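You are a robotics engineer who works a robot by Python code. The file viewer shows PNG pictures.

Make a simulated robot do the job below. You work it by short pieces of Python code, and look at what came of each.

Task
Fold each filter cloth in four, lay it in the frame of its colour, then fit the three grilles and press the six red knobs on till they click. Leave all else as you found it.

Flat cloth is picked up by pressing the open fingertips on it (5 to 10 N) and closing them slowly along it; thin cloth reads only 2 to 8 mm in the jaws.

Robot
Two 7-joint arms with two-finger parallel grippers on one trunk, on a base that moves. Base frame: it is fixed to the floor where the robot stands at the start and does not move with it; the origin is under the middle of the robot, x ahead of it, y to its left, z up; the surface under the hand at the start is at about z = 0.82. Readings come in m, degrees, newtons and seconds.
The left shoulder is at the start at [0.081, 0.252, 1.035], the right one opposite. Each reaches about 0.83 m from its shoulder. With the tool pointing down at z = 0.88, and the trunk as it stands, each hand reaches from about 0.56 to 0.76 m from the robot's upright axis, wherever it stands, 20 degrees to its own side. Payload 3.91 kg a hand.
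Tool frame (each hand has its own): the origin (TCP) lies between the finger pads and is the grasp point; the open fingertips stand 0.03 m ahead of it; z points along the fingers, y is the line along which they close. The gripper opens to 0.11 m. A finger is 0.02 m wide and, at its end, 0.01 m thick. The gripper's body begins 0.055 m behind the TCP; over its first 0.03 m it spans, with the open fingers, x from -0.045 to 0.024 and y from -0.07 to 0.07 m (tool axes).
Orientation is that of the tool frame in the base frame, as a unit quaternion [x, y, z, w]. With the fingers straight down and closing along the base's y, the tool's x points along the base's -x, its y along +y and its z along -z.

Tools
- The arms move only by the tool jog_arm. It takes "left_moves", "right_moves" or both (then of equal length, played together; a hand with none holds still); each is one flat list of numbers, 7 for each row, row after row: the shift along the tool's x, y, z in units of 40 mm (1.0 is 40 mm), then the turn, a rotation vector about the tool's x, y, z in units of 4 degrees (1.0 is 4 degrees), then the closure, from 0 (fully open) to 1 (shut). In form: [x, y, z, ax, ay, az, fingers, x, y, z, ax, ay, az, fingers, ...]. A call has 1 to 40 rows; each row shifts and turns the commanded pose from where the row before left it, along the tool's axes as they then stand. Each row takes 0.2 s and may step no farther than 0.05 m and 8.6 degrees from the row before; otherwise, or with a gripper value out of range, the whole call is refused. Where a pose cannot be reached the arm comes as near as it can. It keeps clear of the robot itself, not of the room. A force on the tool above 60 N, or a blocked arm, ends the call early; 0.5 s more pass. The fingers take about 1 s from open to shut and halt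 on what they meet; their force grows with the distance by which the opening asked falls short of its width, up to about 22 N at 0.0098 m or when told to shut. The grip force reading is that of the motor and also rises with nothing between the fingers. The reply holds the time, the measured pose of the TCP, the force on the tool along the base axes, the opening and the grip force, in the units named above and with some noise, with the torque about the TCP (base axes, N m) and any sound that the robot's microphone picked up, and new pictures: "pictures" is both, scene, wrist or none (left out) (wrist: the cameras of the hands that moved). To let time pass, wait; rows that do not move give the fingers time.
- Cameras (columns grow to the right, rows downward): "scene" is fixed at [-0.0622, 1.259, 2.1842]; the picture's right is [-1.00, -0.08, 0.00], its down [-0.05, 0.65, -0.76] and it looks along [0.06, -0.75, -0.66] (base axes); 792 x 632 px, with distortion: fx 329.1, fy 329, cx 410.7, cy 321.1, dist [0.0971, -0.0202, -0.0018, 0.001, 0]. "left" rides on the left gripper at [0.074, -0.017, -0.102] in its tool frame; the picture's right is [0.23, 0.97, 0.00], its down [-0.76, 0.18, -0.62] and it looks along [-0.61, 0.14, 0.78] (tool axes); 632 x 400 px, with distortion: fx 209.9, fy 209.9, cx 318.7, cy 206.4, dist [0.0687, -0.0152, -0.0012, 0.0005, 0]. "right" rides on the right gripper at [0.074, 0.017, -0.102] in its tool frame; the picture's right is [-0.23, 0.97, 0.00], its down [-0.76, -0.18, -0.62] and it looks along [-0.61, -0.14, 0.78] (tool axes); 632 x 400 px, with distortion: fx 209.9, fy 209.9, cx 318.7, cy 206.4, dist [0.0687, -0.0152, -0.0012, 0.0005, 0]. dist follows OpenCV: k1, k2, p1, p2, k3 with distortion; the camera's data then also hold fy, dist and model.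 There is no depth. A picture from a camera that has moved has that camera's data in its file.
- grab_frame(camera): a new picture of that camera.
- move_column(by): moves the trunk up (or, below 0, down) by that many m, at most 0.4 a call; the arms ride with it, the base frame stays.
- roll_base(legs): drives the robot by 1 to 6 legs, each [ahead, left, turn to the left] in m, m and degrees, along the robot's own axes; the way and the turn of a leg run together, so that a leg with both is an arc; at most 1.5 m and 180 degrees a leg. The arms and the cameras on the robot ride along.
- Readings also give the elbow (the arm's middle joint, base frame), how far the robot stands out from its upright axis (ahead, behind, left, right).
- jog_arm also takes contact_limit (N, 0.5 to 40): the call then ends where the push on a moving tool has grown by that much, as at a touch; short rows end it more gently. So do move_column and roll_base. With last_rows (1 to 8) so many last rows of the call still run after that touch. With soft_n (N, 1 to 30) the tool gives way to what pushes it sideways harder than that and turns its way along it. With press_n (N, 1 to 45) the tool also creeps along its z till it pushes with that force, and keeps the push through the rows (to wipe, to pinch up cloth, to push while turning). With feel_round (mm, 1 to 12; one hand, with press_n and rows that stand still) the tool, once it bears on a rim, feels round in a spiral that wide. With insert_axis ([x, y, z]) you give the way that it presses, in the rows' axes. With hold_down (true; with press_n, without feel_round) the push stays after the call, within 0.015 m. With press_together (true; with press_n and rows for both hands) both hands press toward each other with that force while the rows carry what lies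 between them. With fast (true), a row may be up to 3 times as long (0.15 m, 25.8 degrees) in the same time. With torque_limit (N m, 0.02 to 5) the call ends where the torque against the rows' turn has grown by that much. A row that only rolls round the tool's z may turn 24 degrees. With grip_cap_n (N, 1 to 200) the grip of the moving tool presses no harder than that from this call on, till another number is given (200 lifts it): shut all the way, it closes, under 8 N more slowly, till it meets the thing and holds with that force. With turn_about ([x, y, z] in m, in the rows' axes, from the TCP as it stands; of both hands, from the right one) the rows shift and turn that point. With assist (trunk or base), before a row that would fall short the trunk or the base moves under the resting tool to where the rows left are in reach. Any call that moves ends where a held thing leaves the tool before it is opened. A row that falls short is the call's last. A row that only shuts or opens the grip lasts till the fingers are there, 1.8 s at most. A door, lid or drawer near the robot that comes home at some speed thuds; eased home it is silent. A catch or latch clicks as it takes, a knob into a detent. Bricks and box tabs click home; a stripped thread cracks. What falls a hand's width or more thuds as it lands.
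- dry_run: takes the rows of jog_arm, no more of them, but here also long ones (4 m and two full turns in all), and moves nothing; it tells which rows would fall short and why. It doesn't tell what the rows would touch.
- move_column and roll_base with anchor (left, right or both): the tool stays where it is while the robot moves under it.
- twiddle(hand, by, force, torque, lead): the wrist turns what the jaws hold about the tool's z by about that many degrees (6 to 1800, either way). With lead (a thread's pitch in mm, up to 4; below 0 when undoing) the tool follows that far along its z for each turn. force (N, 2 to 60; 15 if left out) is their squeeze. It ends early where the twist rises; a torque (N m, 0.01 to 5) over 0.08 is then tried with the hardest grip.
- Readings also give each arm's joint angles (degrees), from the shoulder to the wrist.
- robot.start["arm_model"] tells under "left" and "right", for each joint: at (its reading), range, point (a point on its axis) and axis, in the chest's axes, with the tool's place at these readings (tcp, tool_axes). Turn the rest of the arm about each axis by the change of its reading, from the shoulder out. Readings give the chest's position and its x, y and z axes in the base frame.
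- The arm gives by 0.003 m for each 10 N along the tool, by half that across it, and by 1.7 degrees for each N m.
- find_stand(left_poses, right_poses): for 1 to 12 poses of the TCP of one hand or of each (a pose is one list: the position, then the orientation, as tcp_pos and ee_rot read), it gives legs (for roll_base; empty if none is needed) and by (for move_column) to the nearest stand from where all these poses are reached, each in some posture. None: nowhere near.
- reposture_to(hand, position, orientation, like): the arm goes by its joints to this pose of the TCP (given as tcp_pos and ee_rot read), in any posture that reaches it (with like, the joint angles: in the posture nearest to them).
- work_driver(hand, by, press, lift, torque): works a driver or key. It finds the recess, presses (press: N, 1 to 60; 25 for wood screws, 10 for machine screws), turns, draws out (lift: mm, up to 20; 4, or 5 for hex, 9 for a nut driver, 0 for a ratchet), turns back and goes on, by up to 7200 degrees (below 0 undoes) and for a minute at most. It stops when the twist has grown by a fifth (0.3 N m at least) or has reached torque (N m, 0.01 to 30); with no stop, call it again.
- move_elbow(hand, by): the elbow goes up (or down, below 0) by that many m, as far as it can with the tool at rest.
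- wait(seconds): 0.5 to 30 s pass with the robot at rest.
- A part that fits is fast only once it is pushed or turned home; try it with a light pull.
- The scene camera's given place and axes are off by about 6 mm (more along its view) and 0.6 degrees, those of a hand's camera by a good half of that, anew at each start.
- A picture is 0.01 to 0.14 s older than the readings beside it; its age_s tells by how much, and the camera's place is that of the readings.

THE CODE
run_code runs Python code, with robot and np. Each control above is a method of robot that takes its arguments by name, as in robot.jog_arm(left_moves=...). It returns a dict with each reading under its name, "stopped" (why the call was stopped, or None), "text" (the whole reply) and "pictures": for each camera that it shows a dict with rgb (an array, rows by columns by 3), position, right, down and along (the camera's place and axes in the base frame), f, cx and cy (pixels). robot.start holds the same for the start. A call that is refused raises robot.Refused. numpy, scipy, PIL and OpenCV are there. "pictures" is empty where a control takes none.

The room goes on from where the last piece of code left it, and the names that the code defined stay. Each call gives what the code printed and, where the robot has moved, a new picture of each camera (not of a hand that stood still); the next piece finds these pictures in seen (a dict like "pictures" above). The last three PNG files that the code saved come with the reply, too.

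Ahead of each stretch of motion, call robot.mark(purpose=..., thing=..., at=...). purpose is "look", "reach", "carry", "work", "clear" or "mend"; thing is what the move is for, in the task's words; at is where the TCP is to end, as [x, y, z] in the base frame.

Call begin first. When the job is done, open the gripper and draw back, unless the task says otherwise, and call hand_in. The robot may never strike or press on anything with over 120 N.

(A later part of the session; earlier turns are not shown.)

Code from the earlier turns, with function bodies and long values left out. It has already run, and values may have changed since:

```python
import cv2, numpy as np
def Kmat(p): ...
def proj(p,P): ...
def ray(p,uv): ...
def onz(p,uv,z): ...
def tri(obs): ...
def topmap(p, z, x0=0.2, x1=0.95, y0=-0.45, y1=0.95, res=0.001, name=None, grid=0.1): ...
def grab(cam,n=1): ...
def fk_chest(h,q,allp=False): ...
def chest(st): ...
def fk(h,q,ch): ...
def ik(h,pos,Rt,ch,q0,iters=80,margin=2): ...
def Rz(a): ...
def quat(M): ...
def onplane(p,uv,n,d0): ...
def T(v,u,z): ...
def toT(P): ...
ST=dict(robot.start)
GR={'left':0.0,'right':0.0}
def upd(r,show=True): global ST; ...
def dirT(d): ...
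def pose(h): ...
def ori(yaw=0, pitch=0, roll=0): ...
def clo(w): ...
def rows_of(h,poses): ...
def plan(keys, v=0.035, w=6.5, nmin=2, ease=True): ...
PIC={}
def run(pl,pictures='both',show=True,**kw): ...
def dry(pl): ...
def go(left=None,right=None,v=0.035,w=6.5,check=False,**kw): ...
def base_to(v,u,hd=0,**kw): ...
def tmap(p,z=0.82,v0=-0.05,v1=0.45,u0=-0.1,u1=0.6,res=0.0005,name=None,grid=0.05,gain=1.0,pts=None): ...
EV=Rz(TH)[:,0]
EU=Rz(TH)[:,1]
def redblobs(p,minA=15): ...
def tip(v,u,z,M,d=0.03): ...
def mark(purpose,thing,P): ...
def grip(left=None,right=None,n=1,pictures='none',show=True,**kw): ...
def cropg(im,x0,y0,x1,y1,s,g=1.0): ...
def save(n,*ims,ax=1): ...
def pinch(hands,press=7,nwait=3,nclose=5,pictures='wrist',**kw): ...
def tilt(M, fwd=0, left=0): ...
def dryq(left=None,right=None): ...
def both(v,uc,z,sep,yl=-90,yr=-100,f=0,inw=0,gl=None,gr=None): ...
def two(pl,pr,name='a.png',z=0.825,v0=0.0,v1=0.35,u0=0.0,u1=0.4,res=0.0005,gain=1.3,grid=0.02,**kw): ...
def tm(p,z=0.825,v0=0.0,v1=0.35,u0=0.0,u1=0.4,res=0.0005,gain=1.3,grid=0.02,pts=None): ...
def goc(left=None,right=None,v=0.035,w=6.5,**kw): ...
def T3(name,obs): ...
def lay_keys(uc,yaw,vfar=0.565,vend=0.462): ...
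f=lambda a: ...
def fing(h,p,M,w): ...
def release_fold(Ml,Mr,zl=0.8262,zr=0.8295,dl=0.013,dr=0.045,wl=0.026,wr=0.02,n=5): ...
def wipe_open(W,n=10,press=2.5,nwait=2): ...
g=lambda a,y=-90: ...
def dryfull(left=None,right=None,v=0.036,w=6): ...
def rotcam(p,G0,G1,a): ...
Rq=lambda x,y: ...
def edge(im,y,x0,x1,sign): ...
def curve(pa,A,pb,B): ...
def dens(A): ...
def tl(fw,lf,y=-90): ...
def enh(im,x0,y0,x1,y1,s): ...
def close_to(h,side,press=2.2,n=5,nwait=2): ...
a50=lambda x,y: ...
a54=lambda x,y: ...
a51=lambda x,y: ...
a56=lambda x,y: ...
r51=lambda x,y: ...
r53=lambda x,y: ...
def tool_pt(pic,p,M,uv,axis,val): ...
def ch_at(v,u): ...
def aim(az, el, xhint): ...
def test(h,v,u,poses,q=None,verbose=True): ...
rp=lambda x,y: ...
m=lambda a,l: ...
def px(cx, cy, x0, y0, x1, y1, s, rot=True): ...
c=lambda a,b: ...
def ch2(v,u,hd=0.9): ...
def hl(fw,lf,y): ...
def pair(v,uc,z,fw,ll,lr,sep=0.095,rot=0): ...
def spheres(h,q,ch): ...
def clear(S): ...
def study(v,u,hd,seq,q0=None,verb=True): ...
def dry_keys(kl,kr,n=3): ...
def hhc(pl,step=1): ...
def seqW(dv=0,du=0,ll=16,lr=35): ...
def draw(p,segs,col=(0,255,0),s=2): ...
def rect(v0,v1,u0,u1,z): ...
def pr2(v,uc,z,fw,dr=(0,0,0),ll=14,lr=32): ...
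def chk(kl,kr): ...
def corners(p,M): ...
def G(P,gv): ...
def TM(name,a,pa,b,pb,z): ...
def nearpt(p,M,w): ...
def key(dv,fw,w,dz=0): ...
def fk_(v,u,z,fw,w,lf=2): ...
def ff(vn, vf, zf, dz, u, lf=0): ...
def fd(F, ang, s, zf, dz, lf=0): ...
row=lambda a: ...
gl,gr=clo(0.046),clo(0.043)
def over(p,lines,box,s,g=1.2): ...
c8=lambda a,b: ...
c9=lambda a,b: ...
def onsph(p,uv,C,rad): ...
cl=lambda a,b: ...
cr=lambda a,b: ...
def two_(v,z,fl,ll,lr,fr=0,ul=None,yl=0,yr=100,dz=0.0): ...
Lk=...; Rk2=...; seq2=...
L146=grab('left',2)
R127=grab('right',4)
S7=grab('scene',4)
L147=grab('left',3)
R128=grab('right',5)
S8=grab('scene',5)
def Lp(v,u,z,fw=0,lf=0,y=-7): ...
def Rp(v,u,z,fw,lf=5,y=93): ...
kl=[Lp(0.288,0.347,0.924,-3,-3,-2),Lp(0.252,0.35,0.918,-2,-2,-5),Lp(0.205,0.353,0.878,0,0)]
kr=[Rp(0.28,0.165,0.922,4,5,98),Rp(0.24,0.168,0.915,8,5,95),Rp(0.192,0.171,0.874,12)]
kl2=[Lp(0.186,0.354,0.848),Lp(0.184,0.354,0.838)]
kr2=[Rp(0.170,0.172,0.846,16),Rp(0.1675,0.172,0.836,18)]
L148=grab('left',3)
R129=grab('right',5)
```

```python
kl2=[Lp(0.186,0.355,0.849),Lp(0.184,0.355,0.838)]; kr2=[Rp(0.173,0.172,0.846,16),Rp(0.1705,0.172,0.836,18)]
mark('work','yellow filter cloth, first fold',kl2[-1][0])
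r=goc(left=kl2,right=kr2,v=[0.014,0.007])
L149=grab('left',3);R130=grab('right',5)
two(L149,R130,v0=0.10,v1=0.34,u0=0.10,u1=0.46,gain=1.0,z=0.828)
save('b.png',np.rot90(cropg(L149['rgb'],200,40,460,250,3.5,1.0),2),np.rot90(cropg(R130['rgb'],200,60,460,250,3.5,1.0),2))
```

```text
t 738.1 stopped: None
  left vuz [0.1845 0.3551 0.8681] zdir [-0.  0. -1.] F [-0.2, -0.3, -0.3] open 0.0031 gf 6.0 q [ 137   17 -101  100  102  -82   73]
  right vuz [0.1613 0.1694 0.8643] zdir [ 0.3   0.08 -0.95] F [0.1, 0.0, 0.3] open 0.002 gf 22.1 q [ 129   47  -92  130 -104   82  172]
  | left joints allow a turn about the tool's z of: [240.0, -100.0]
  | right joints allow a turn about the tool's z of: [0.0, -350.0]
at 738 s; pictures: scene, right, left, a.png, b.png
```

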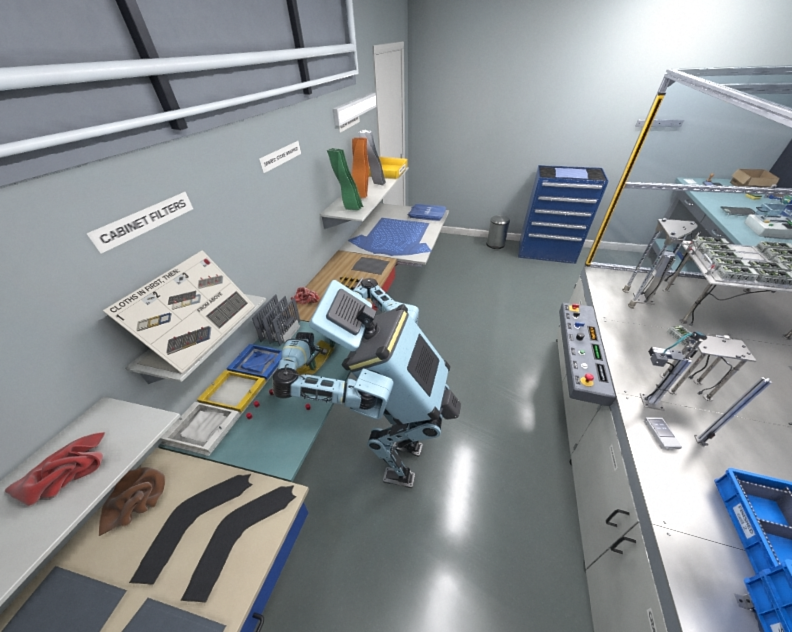

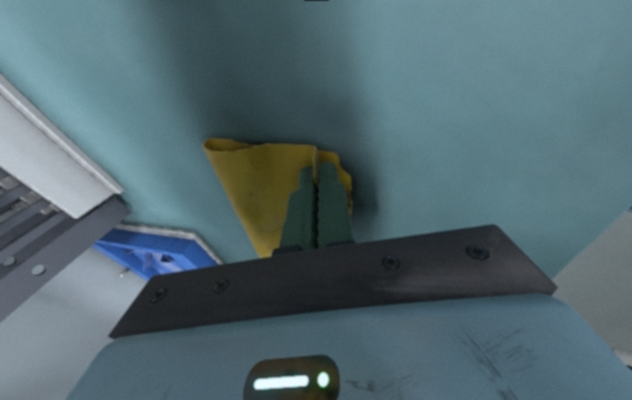

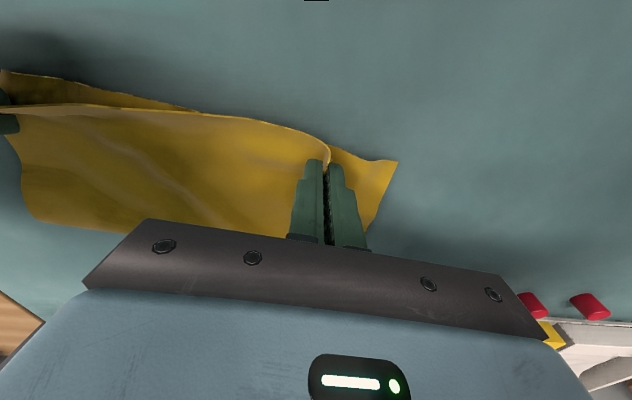

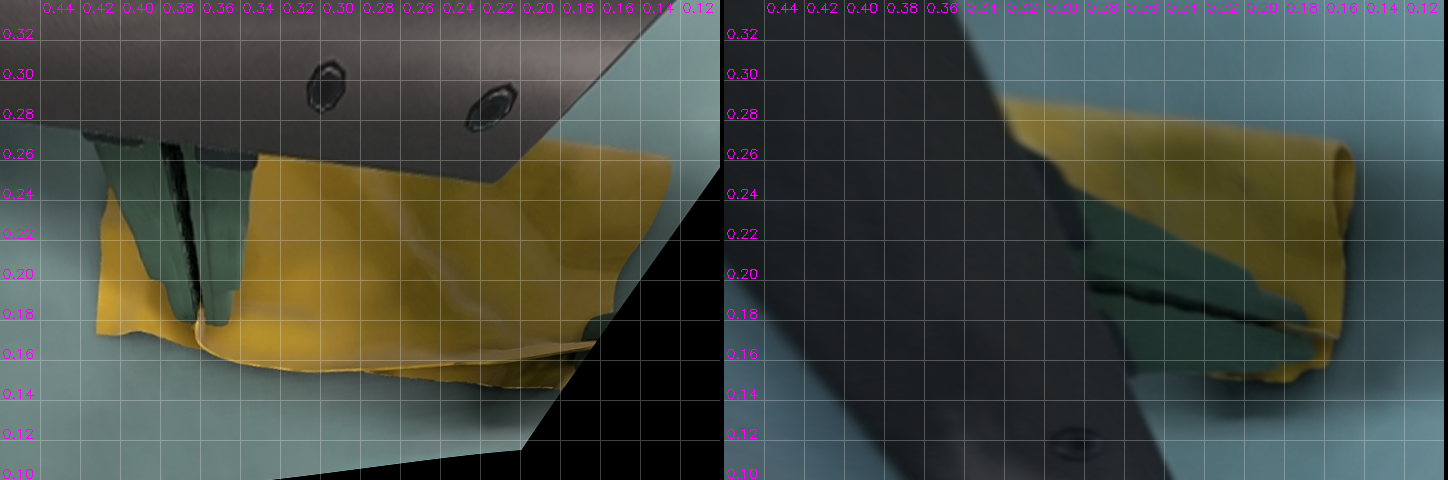

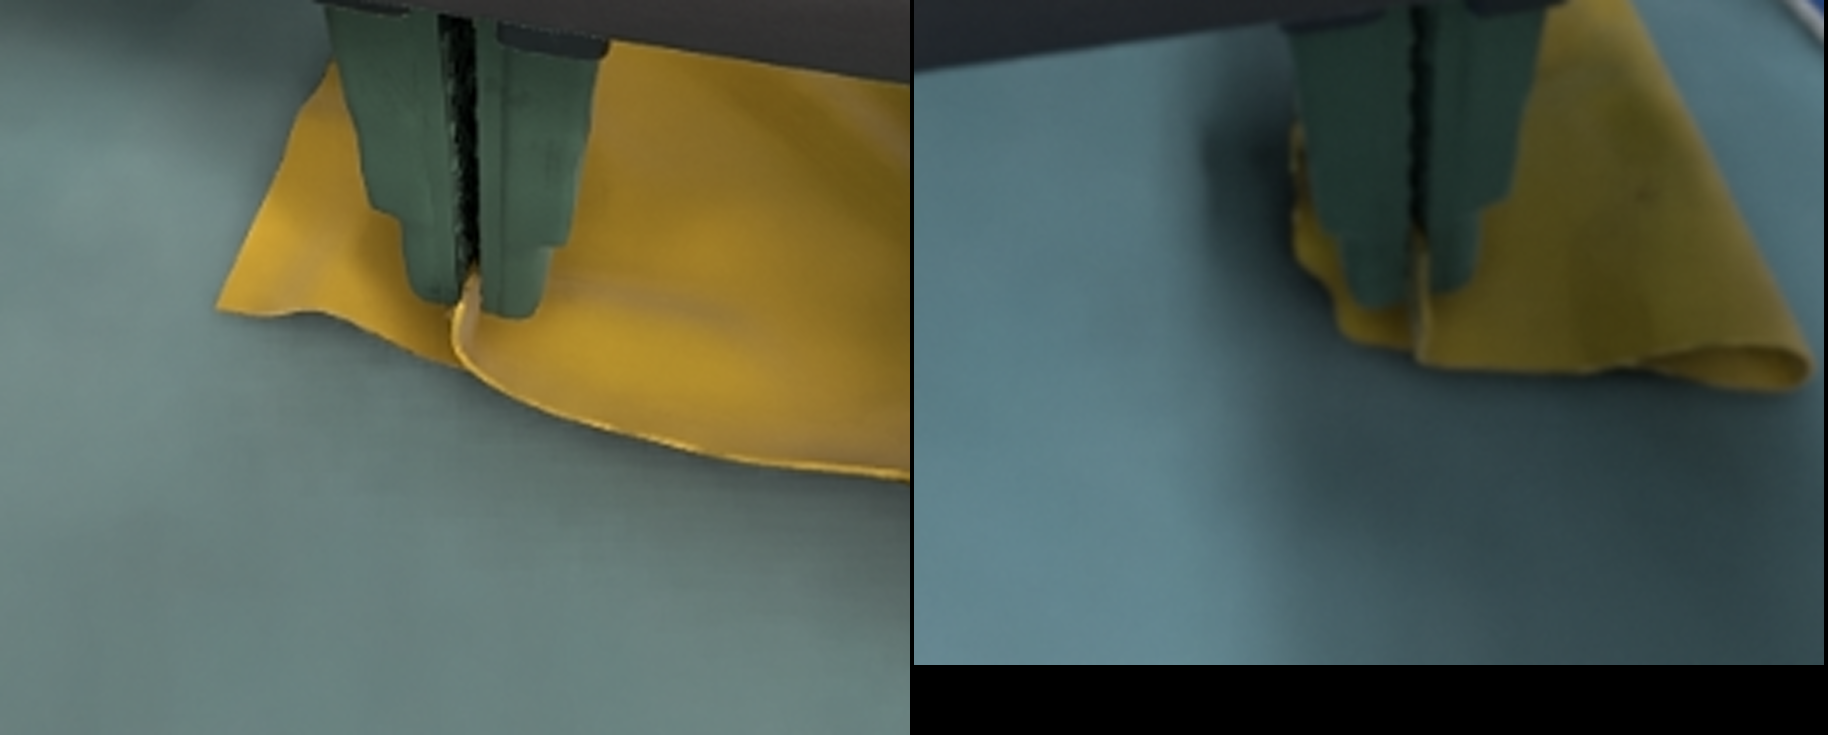

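```python
Ml=ori(-6); ey=Ml[:,1]; Pin=T(0.1845,0.355,0.834)-ey*0.0015
def Lo(w,z,dv=0): return (np.r_[(Pin+ey*w/2+EV*dv)[:2],z+0.03],Ml)
kl=[Lo(0.003,0.836)+(1.0,),Lo(0.003,0.834,0.002)+(1.0,),Lo(0.022,0.834,0.002)+(clo(0.022),),Lo(0.042,0.836,0.003)+(clo(0.042),)]
kr=[Rp(0.1655,0.1715,0.835,17,5,95)+(1.0,),Rp(0.155,0.171,0.8345,14,5,98)+(clo(0.022),),Rp(0.140,0.170,0.835,10,5,102)+(clo(0.026),),Rp(0.137,0.174,0.878,5,4,112)+(clo(0.028),)]
print(dryfull(left=kl,right=kr))
mark('clear','yellow filter cloth',kr[-1][0])
r=goc(left=kl,right=kr,v=[0.005,0.003,0.005,0.011])
L150=grab('left',3);R131=grab('right',5)
two(L150,R131,v0=0.10,v1=0.34,u0=0.10,u1=0.46,gain=1.0,z=0.828)
save('b.png',np.rot90(cropg(L150['rgb'],230,90,430,250,5,1.0),2),np.rot90(cropg(R131['rgb'],170,60,430,250,3.5,1.0),2))
```

```text
(6, 'every row is in reach')
t 741.1 stopped: None
  left vuz [0.1893 0.3744 0.866 ] zdir [ 0.  0. -1.] F [-0.2, -0.1, -0.5] open 0.0401 gf 0.0 q [ 137   20 -101  101  100  -81   72]
  right vuz [0.1343 0.1719 0.9082] zdir [ 0.09  0.07 -0.99] F [0.5, 0.3, 0.2] open 0.0289 gf 0.0 q [133  45 -88 126 -84  88 149]
  | left joints allow a turn about the tool's z of: [240.0, -100.0]
  | right joints allow a turn about the tool's z of: [20.0, -320.0]
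at 741 s; pictures: scene, right, left, a.png, b.png
```

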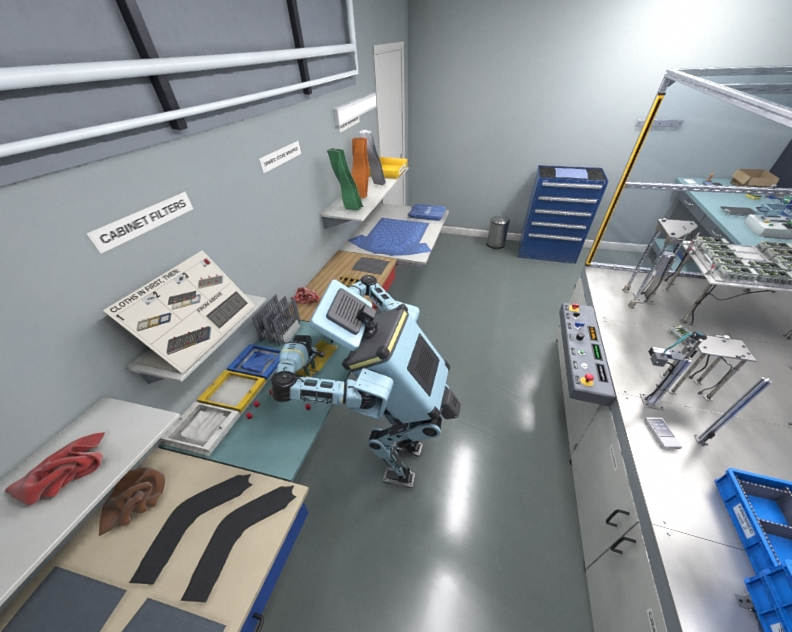

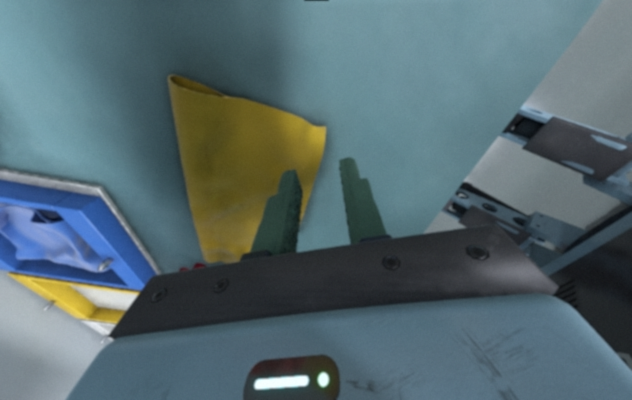

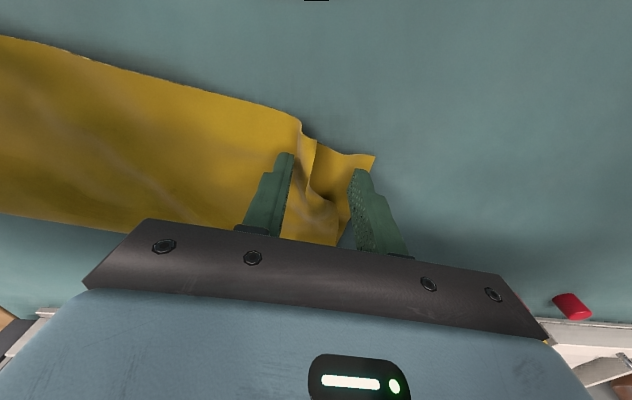

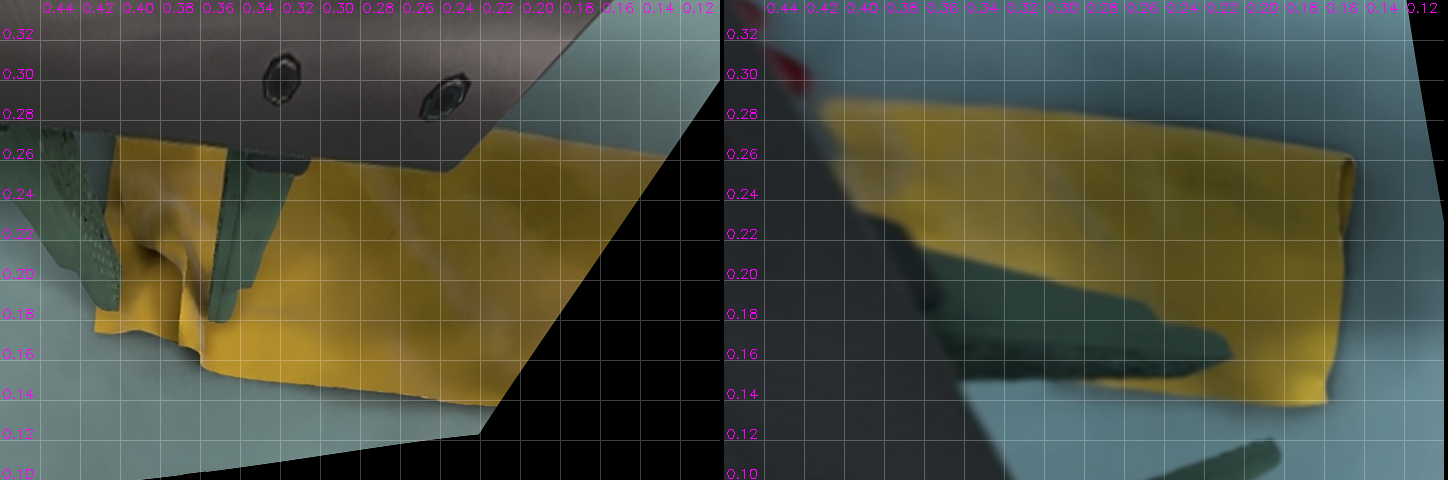

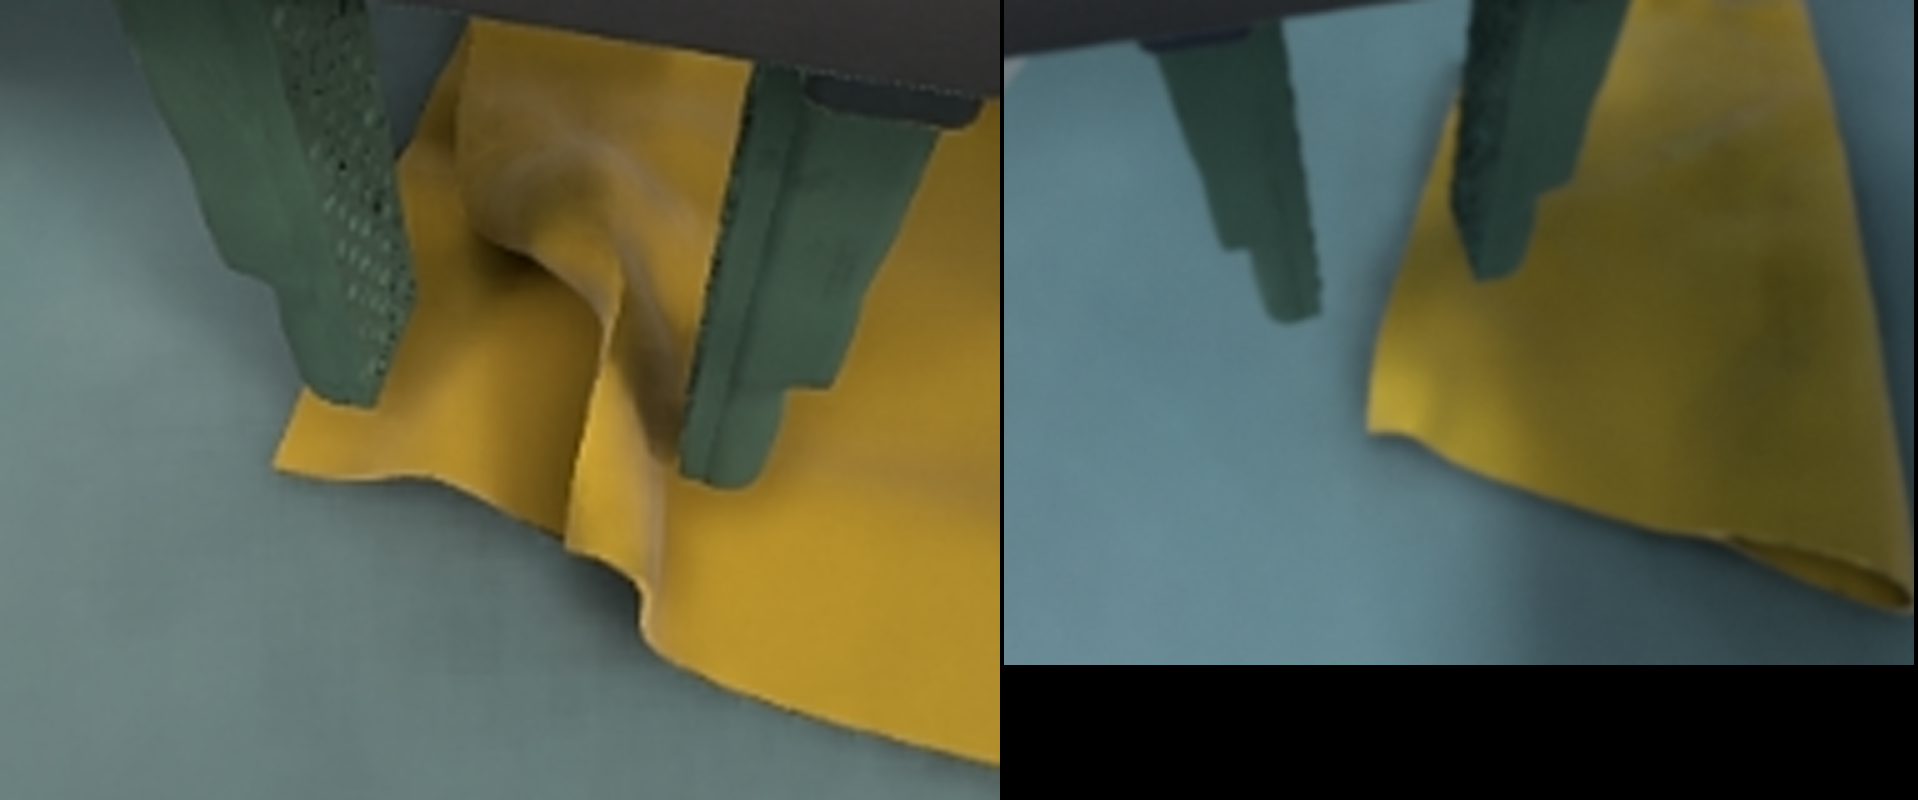

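```python
Ml=tilt(ori(-6),0.5,0); Pl=tip(0.189,0.3745,0.8285,Ml)
Mr=Rz(-6)@pair(0.23,0.36,0.83,0,0,16,0.09,90)[1][1]
kl=[(None,),(None,),(Pl,Ml,clo(0.041))]
kr=[(tip(0.20,0.23,0.895,tilt(ori(-222),-3,3)),tilt(ori(-222),-3,3),clo(0.035)),(tip(0.275,0.305,0.882,tilt(ori(-192),-15,0)),tilt(ori(-192),-15,0),gr),(tip(0.281,0.364,0.857,Mr),Mr,gr)]
print(chk(kl+[(None,)],kr+[(tip(0.281,0.345,0.831,Mr),Mr)]),dryfull(left=kl+[(None,)],right=kr+[(tip(0.281,0.364,0.831,Mr),Mr)],v=0.028,w=7))
mark('reach','yellow filter cloth, end for the second fold',Pl)
r=goc(left=kl,right=kr,v=0.028,w=7,pictures='wrist',show=False)
a=np.rot90(cropg(PIC['left']['rgb'],230,90,430,250,4.5,1.0),2)
rows=[0,0,0,0,0,0,GR['left']]*3; n=8; w0=ST['left_opening']
for i in range(n): rows+=[0,-(w0-0.008)/2/n/0.04,0,0,0,0,clo(w0-(w0-0.008)*(i+1)/n)]
rows+=[0,-0.002/0.04,0,0,0,0,1.0, 0,0,0,0,0,0,1.0]
r=robot.jog_arm(pictures='wrist',press_n=7,left_moves=[float(x) for x in rows]); GR['left']=1.0; PIC.update(r['pictures']); upd(r)
L151=grab('left',3); R132=grab('right',5)
save('b.png',a,np.rot90(cropg(L151['rgb'],230,90,430,250,4.5,1.0),2))
pts=fing('right',tip(0.281,0.364,0.827,Mr),Mr,0.043)
two(L151,R132,v0=0.14,v1=0.32,u0=0.29,u1=0.43,gain=1.1,z=0.828,res=0.00025,pts=pts)
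```

```text
((0.074, 'bench10'), (0.038, 'rack11'), -0.002) (14, 'every row is in reach')
t 747.1 stopped: None
  left vuz [0.1876 0.357  0.8558] zdir [ 0.01 -0.01 -1.  ] F [0.3, 1.1, 5.7] open 0.0044 gf 14.6 q [ 135   18 -101  100   99  -80   74]
  right vuz [0.2885 0.3627 0.8837] zdir [-0.28  0.02 -0.96] F [0.5, 0.0, 0.2] open 0.0418 gf 0.1 q [127  -9 -88  38 -77 103  55]
  | left joints allow a turn about the tool's z of: [240.0, -100.0]
at 747 s; pictures: scene, right, left, b.png, a.png
```

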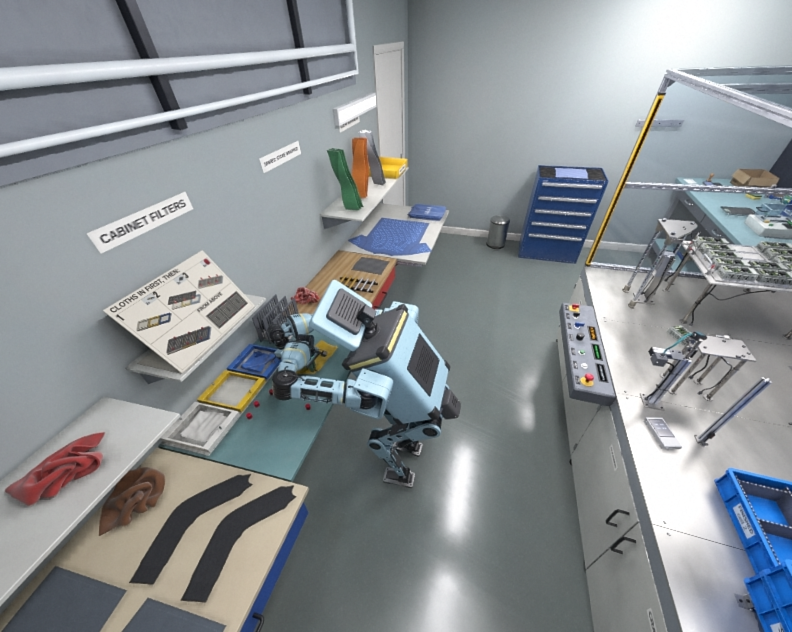

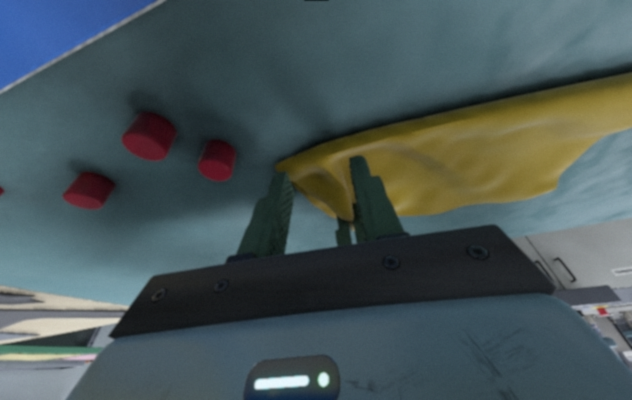

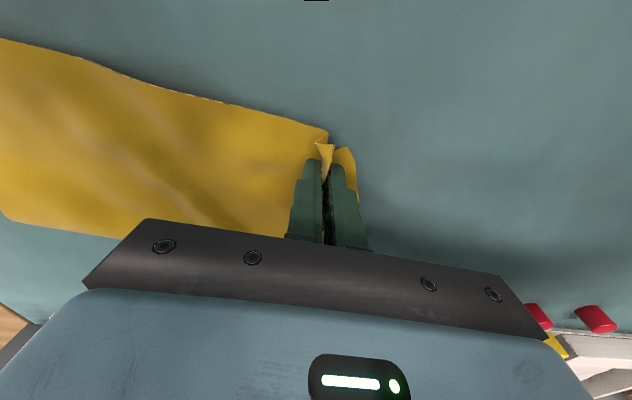

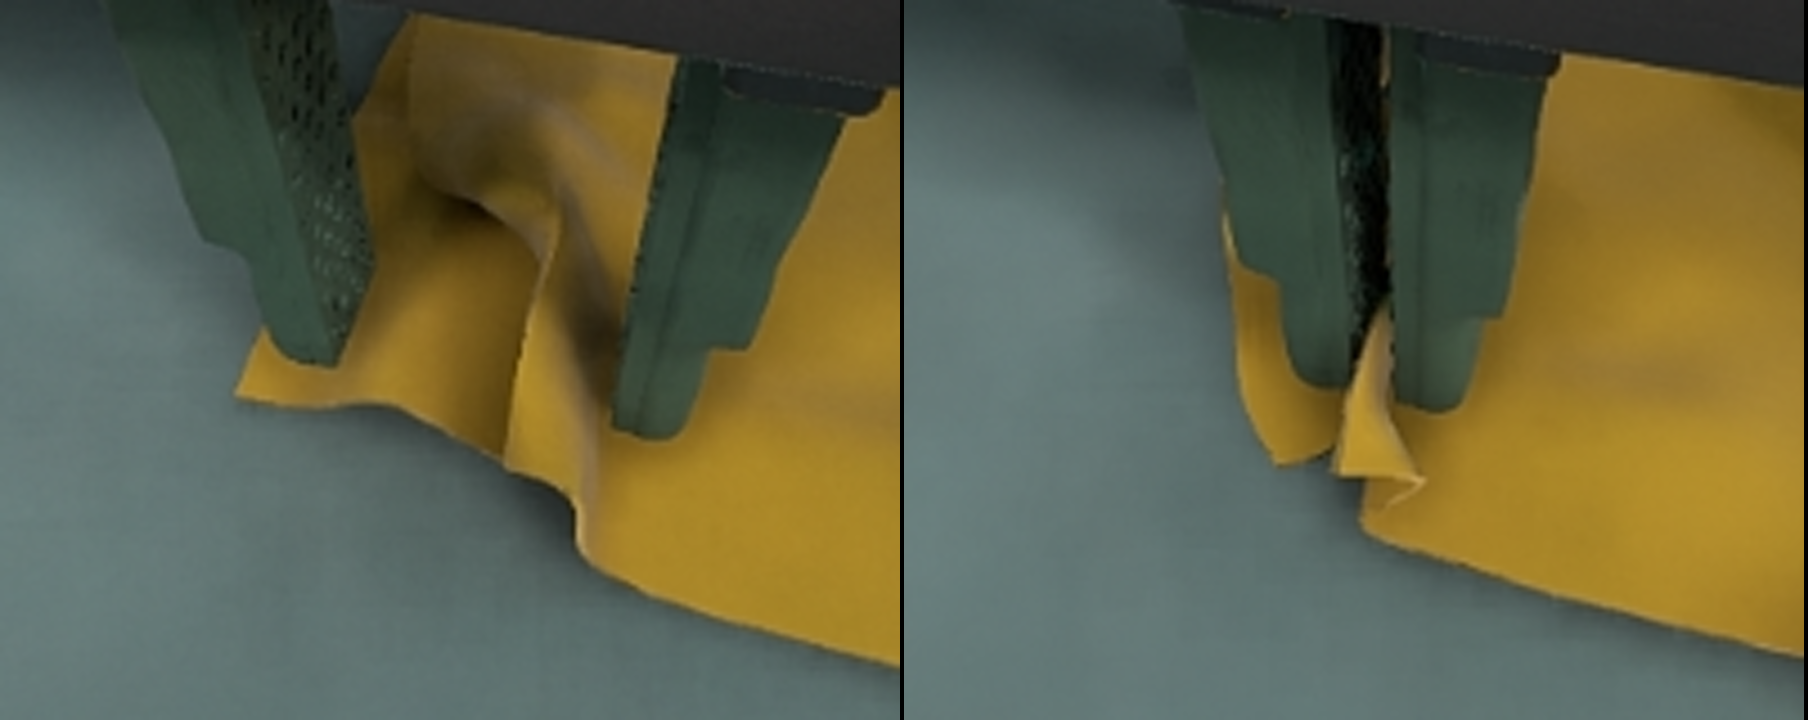

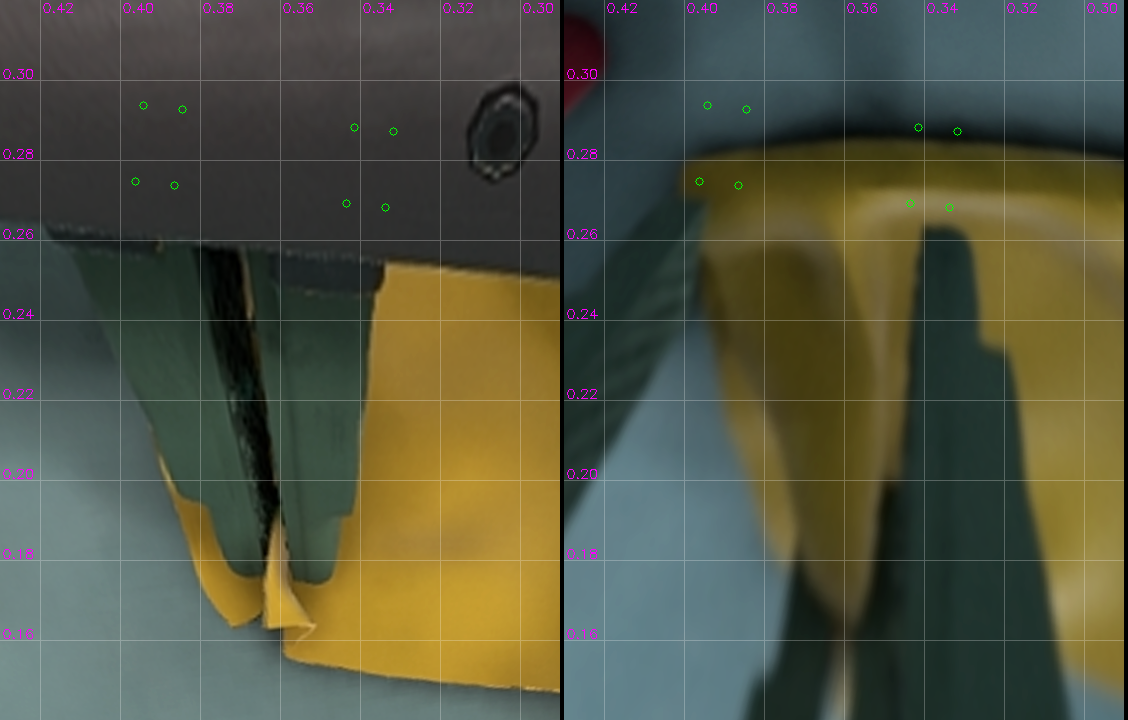

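```python
pl0,Ml0=pose('left'); tl0=toT(pl0+0.03*Ml0[:,2])
Ml=tilt(ori(-4),7,0); Mr=pair(0.23,0.36,0.83,0,0,16,0.09,90)[1][1]
Pr=tip(0.275,0.3655,0.831,Mr)
kl=[(tip(tl0[0],tl0[1],0.8295,Ml),Ml),(None,)]; kr=[(tip(0.277,0.365,0.848,Mr),Mr,gr),(Pr,Mr,gr)]
print(chk(kl+[(None,)],kr+[(Pr-EU*0.018,Mr)]),dryfull(left=kl+[(None,)],right=kr+[(Pr-EU*0.018,Mr)],v=0.012))
mark('reach','yellow filter cloth, end for the second fold',Pr)
r=goc(left=kl,right=kr,v=0.012,w=4,pictures='wrist',show=False)
a=np.rot90(cropg(PIC['right']['rgb'],230,90,430,250,4.5,1.1),2)
rows=[0,0,0,0,0,0,GR['right']]*3; n=7; w0=ST['right_opening']
for i in range(n): rows+=[0,(w0-0.008)/2/n/0.04,0,0,0,0,clo(w0-(w0-0.008)*(i+1)/n)]
rows+=[0,0,0,0,0,0,1.0, 0,0,0,0,0,0,1.0]
r=robot.jog_arm(pictures='wrist',press_n=5,right_moves=[float(x) for x in rows]); GR['right']=1.0; PIC.update(r['pictures']); upd(r)
L152=grab('left',3); R133=grab('right',5)
save('b.png',a,np.rot90(cropg(R133['rgb'],230,90,430,250,4.5,1.1),2))
save('a.png',np.rot90(cropg(L152['rgb'],230,90,430,250,4.5,1.0),2))
```

```text
((0.073, 'bench9'), (0.07, 'rack11'), -0.007) (6, 'every row is in reach')
t 751.3 stopped: None
  left vuz [0.1836 0.3568 0.8566] zdir [ 0.12  0.01 -0.99] F [0.5, -0.3, 2.5] open 0.0044 gf 14.3 q [ 137   18 -102  105   93  -79   82]
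  right vuz [0.2817 0.3492 0.8561] zdir [-0.27  0.   -0.96] F [0.5, 1.0, 4.1] open 0.0034 gf 16.6 q [124  -4 -89  46 -78 101  52]
  | right joints allow a turn about the tool's z of: [120.0, -220.0]
at 751 s; pictures: scene, right, left, b.png, a.png
```

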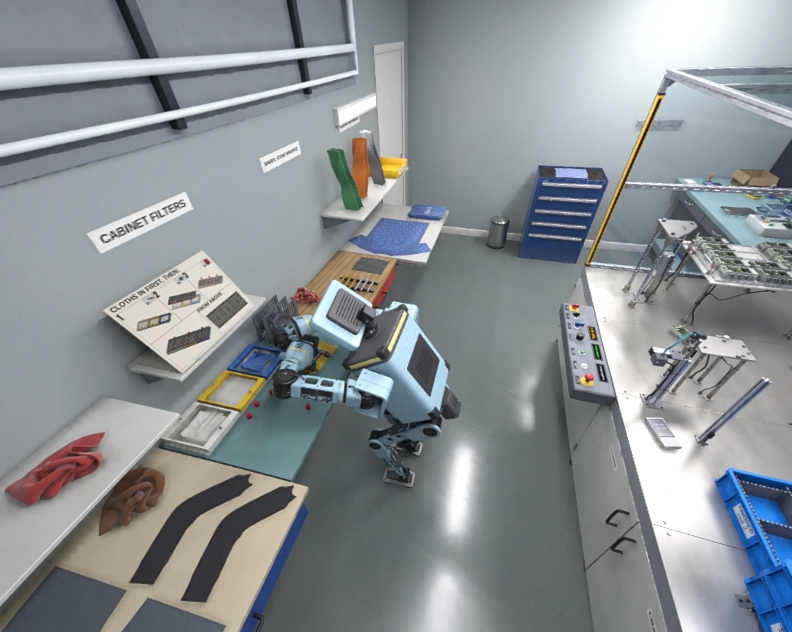

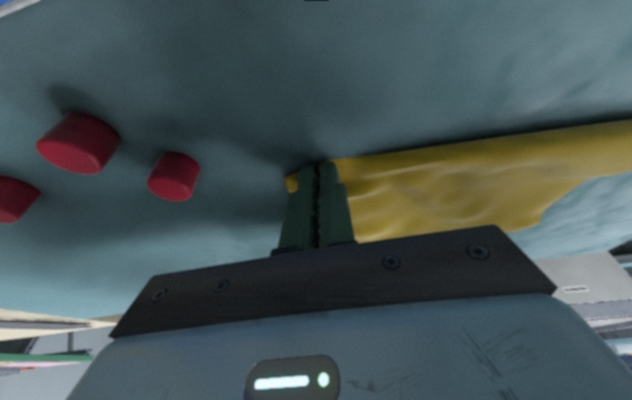

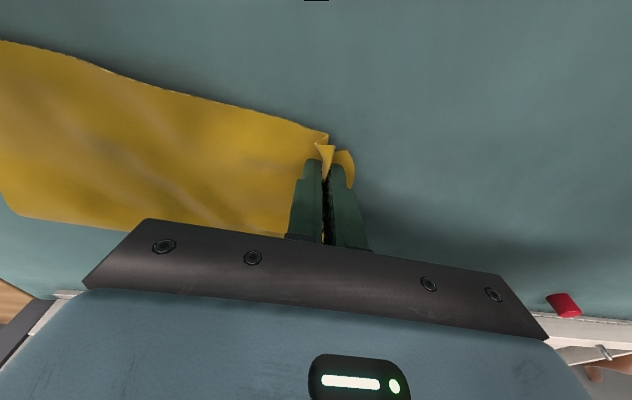

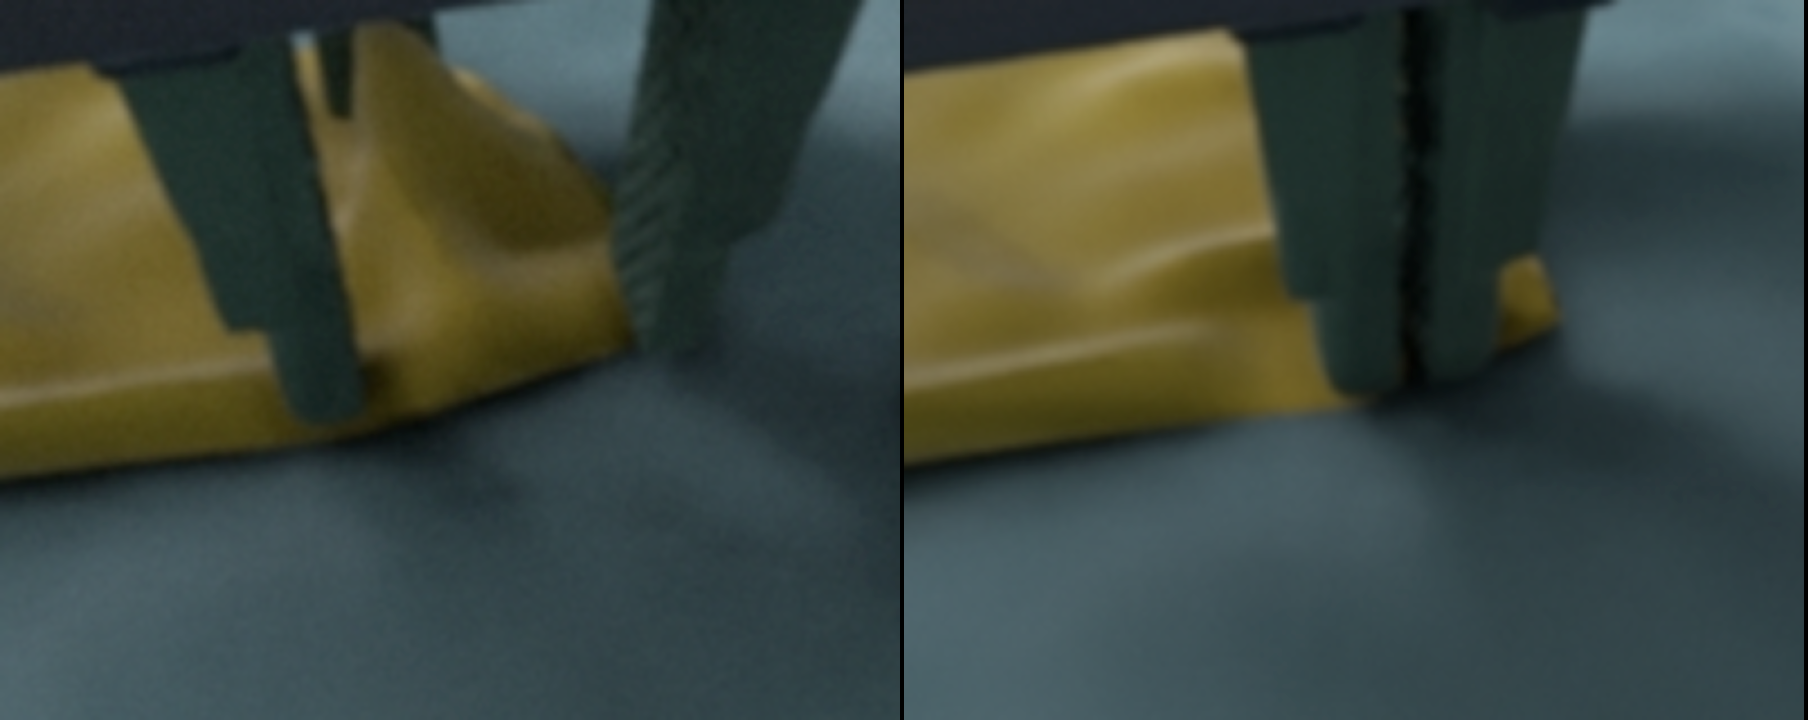

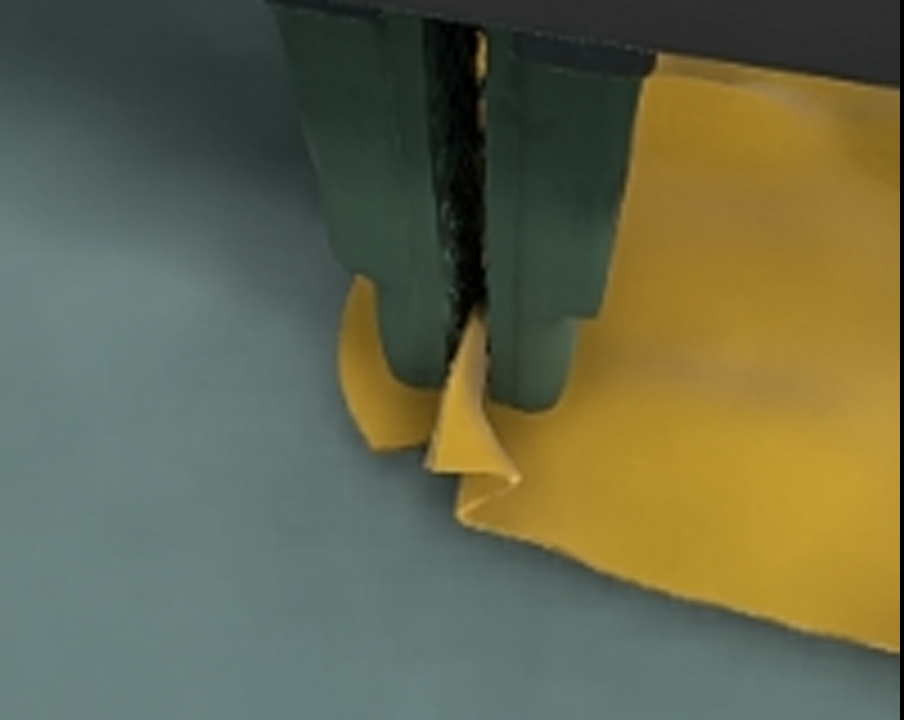

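```python
pl0,Ml=pose('left'); pr0,Mr=pose('right')
tl0=toT(pl0+0.03*Ml[:,2]); tr0=toT(pr0+0.03*Mr[:,2]); sep=float(np.linalg.norm((tl0-tr0)[:2]))-0.001; vc=(tl0[0]+tr0[0])/2; print(tl0,tr0,sep,vc)
up=np.array([0,0,0.003])
LF=[pair(vc-0.003,0.335,0.872,0,-10,15,sep,85),pair(0.218,0.305,0.955,0,-12,14,sep,76),pair(0.218,0.29,1.035,16,-12,14,sep,44),pair(0.234,0.305,1.088,40,-12,13,sep,14),pair(0.247,0.326,1.108,57,-11,12,sep,0)]
kl=[(pl0+up,Ml)]+[p[0] for p in LF]; kr=[(pr0+up,Mr)]+[p[1] for p in LF]
print(chk(kl,kr),dryfull(left=kl,right=kr,v=0.024,w=5.5))
mark('carry','yellow filter cloth',kl[-1][0])
r=goc(left=kl,right=kr,v=[0.002,0.014,0.022,0.024,0.024,0.024],w=5.5)
L153=grab('left',2);R134=grab('right',3)
save('a.png',np.rot90(cropg(L153['rgb'],100,0,400,260,3,1.0),2),np.rot90(cropg(R134['rgb'],250,0,600,260,3,1.0),2))
```

```text
[0.1872 0.357  0.8268] [0.2734 0.3493 0.8273] 0.08561542036130466 0.2302926484109311
((0.078, 'bench10'), (0.038, 'shelf0'), 0.012) (26, 'every row is in reach')
t 757.5 stopped: None
  left vuz [0.2217 0.3751 1.1227] zdir [ 0.83 -0.19 -0.53] F [0.0, -0.3, -1.4] open 0.0041 gf 14.1 q [152  30 -83 119  65 -84  -4]
  right vuz [0.2231 0.2764 1.1222] zdir [ 0.82  0.21 -0.54] F [0.5, -0.1, 0.3] open 0.0031 gf 15.7 q [ 143   29  -73  119 -119   91  172]
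  | left joints allow a turn about the tool's z of: [170.0, -200.0]
  | right joints allow a turn about the tool's z of: [20.0, -350.0]
at 758 s; pictures: scene, right, left, a.png
```

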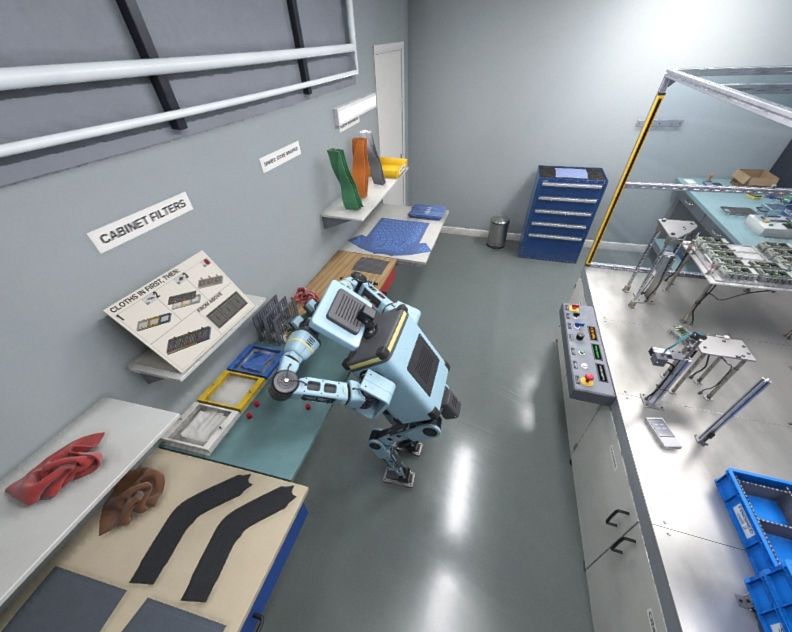

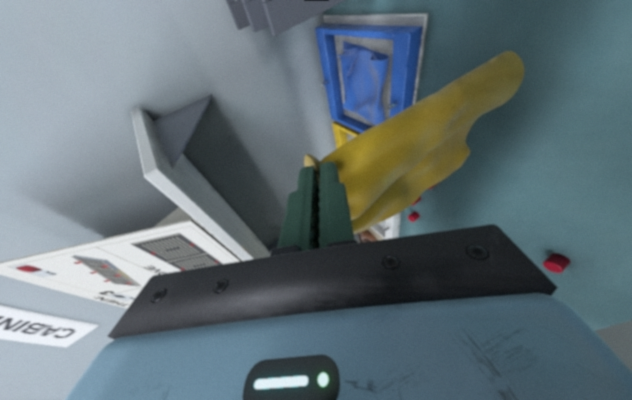

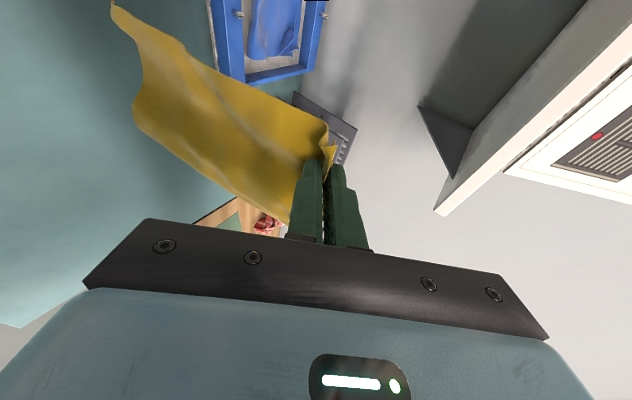

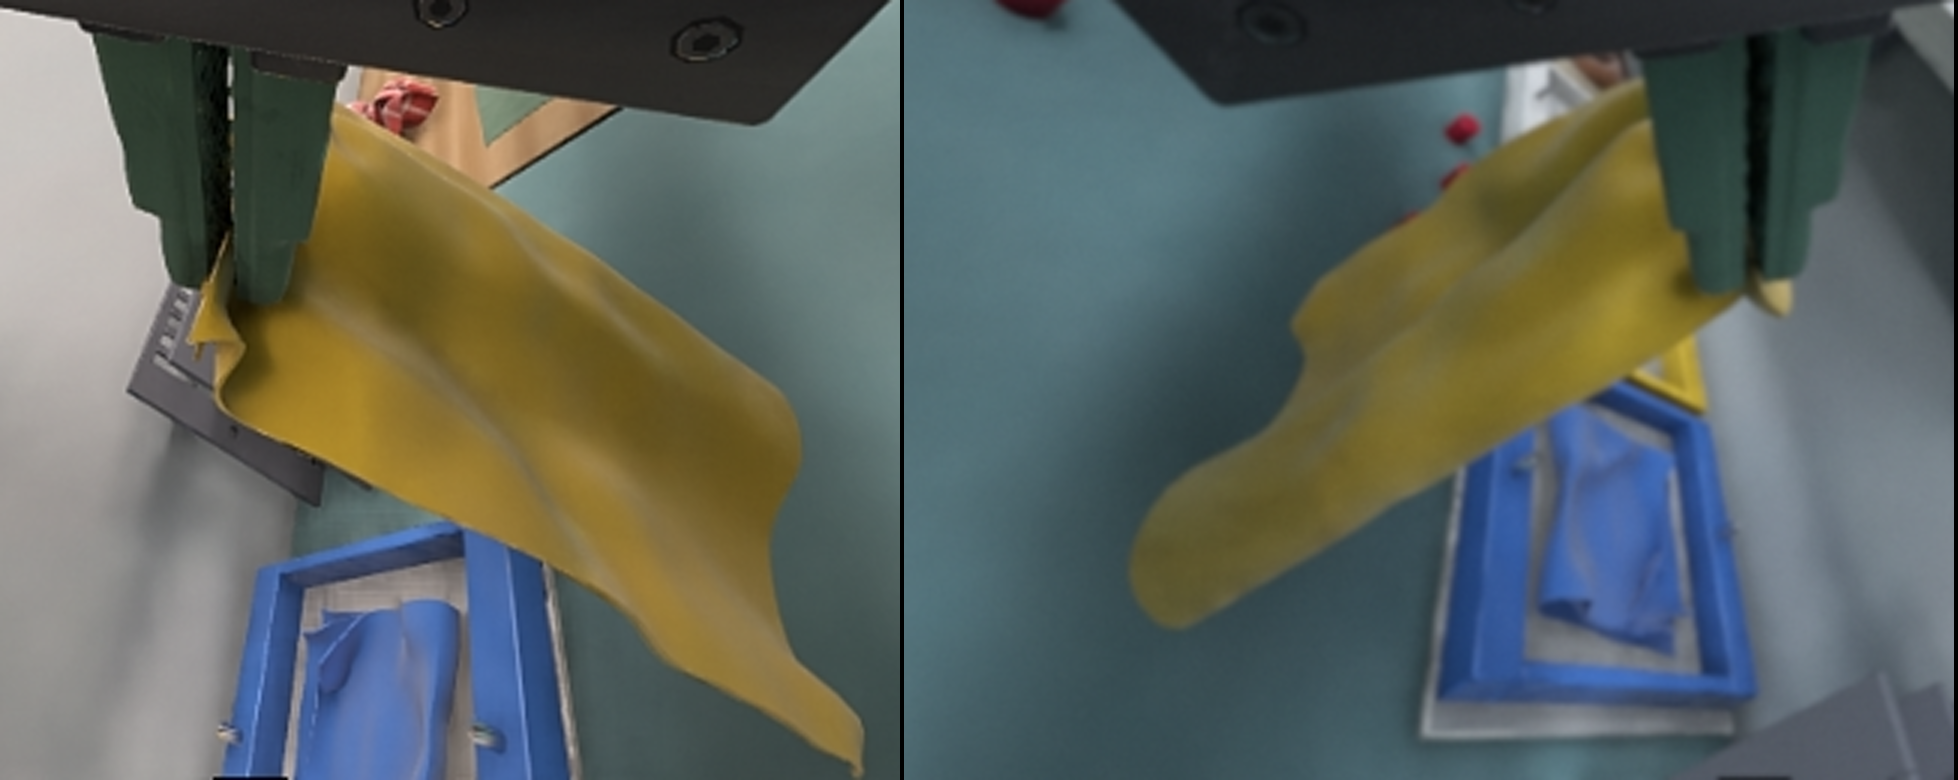

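```python
mark('carry','yellow filter cloth',pose('left')[0]+EV*0.122+EU*0.252)
r=base_to(-0.176,0.578,hd=0.6)
upd(robot.wait(seconds=1.2),False)
L154=grab('left',3);R135=grab('right',5)
save('a.png',np.rot90(cropg(L154['rgb'],90,0,400,250,3.2,1.1),2),np.rot90(cropg(R135['rgb'],270,0,570,250,3.2,1.1),2))
two(L154,R135,name='b.png',z=0.861,v0=0.35,v1=0.62,u0=0.46,u1=0.70,res=0.0003,gain=1.2)
```

```text
t 760.9 stopped: None
  left vuz [0.3421 0.6317 1.1229] zdir [ 0.83 -0.18 -0.53] F [0.0, -0.6, -1.3] open 0.0041 gf 13.1 q [152  29 -83 119  65 -84  -4]
  right vuz [0.3444 0.5335 1.1226] zdir [ 0.82  0.22 -0.54] F [0.4, 0.2, -0.1] open 0.0031 gf 15.6 q [ 143   29  -73  119 -119   91  172]
base [-0.175   0.5767  0.    ] 0.8000000000000007
at 762 s; pictures: scene, right, left, a.png, b.png
```

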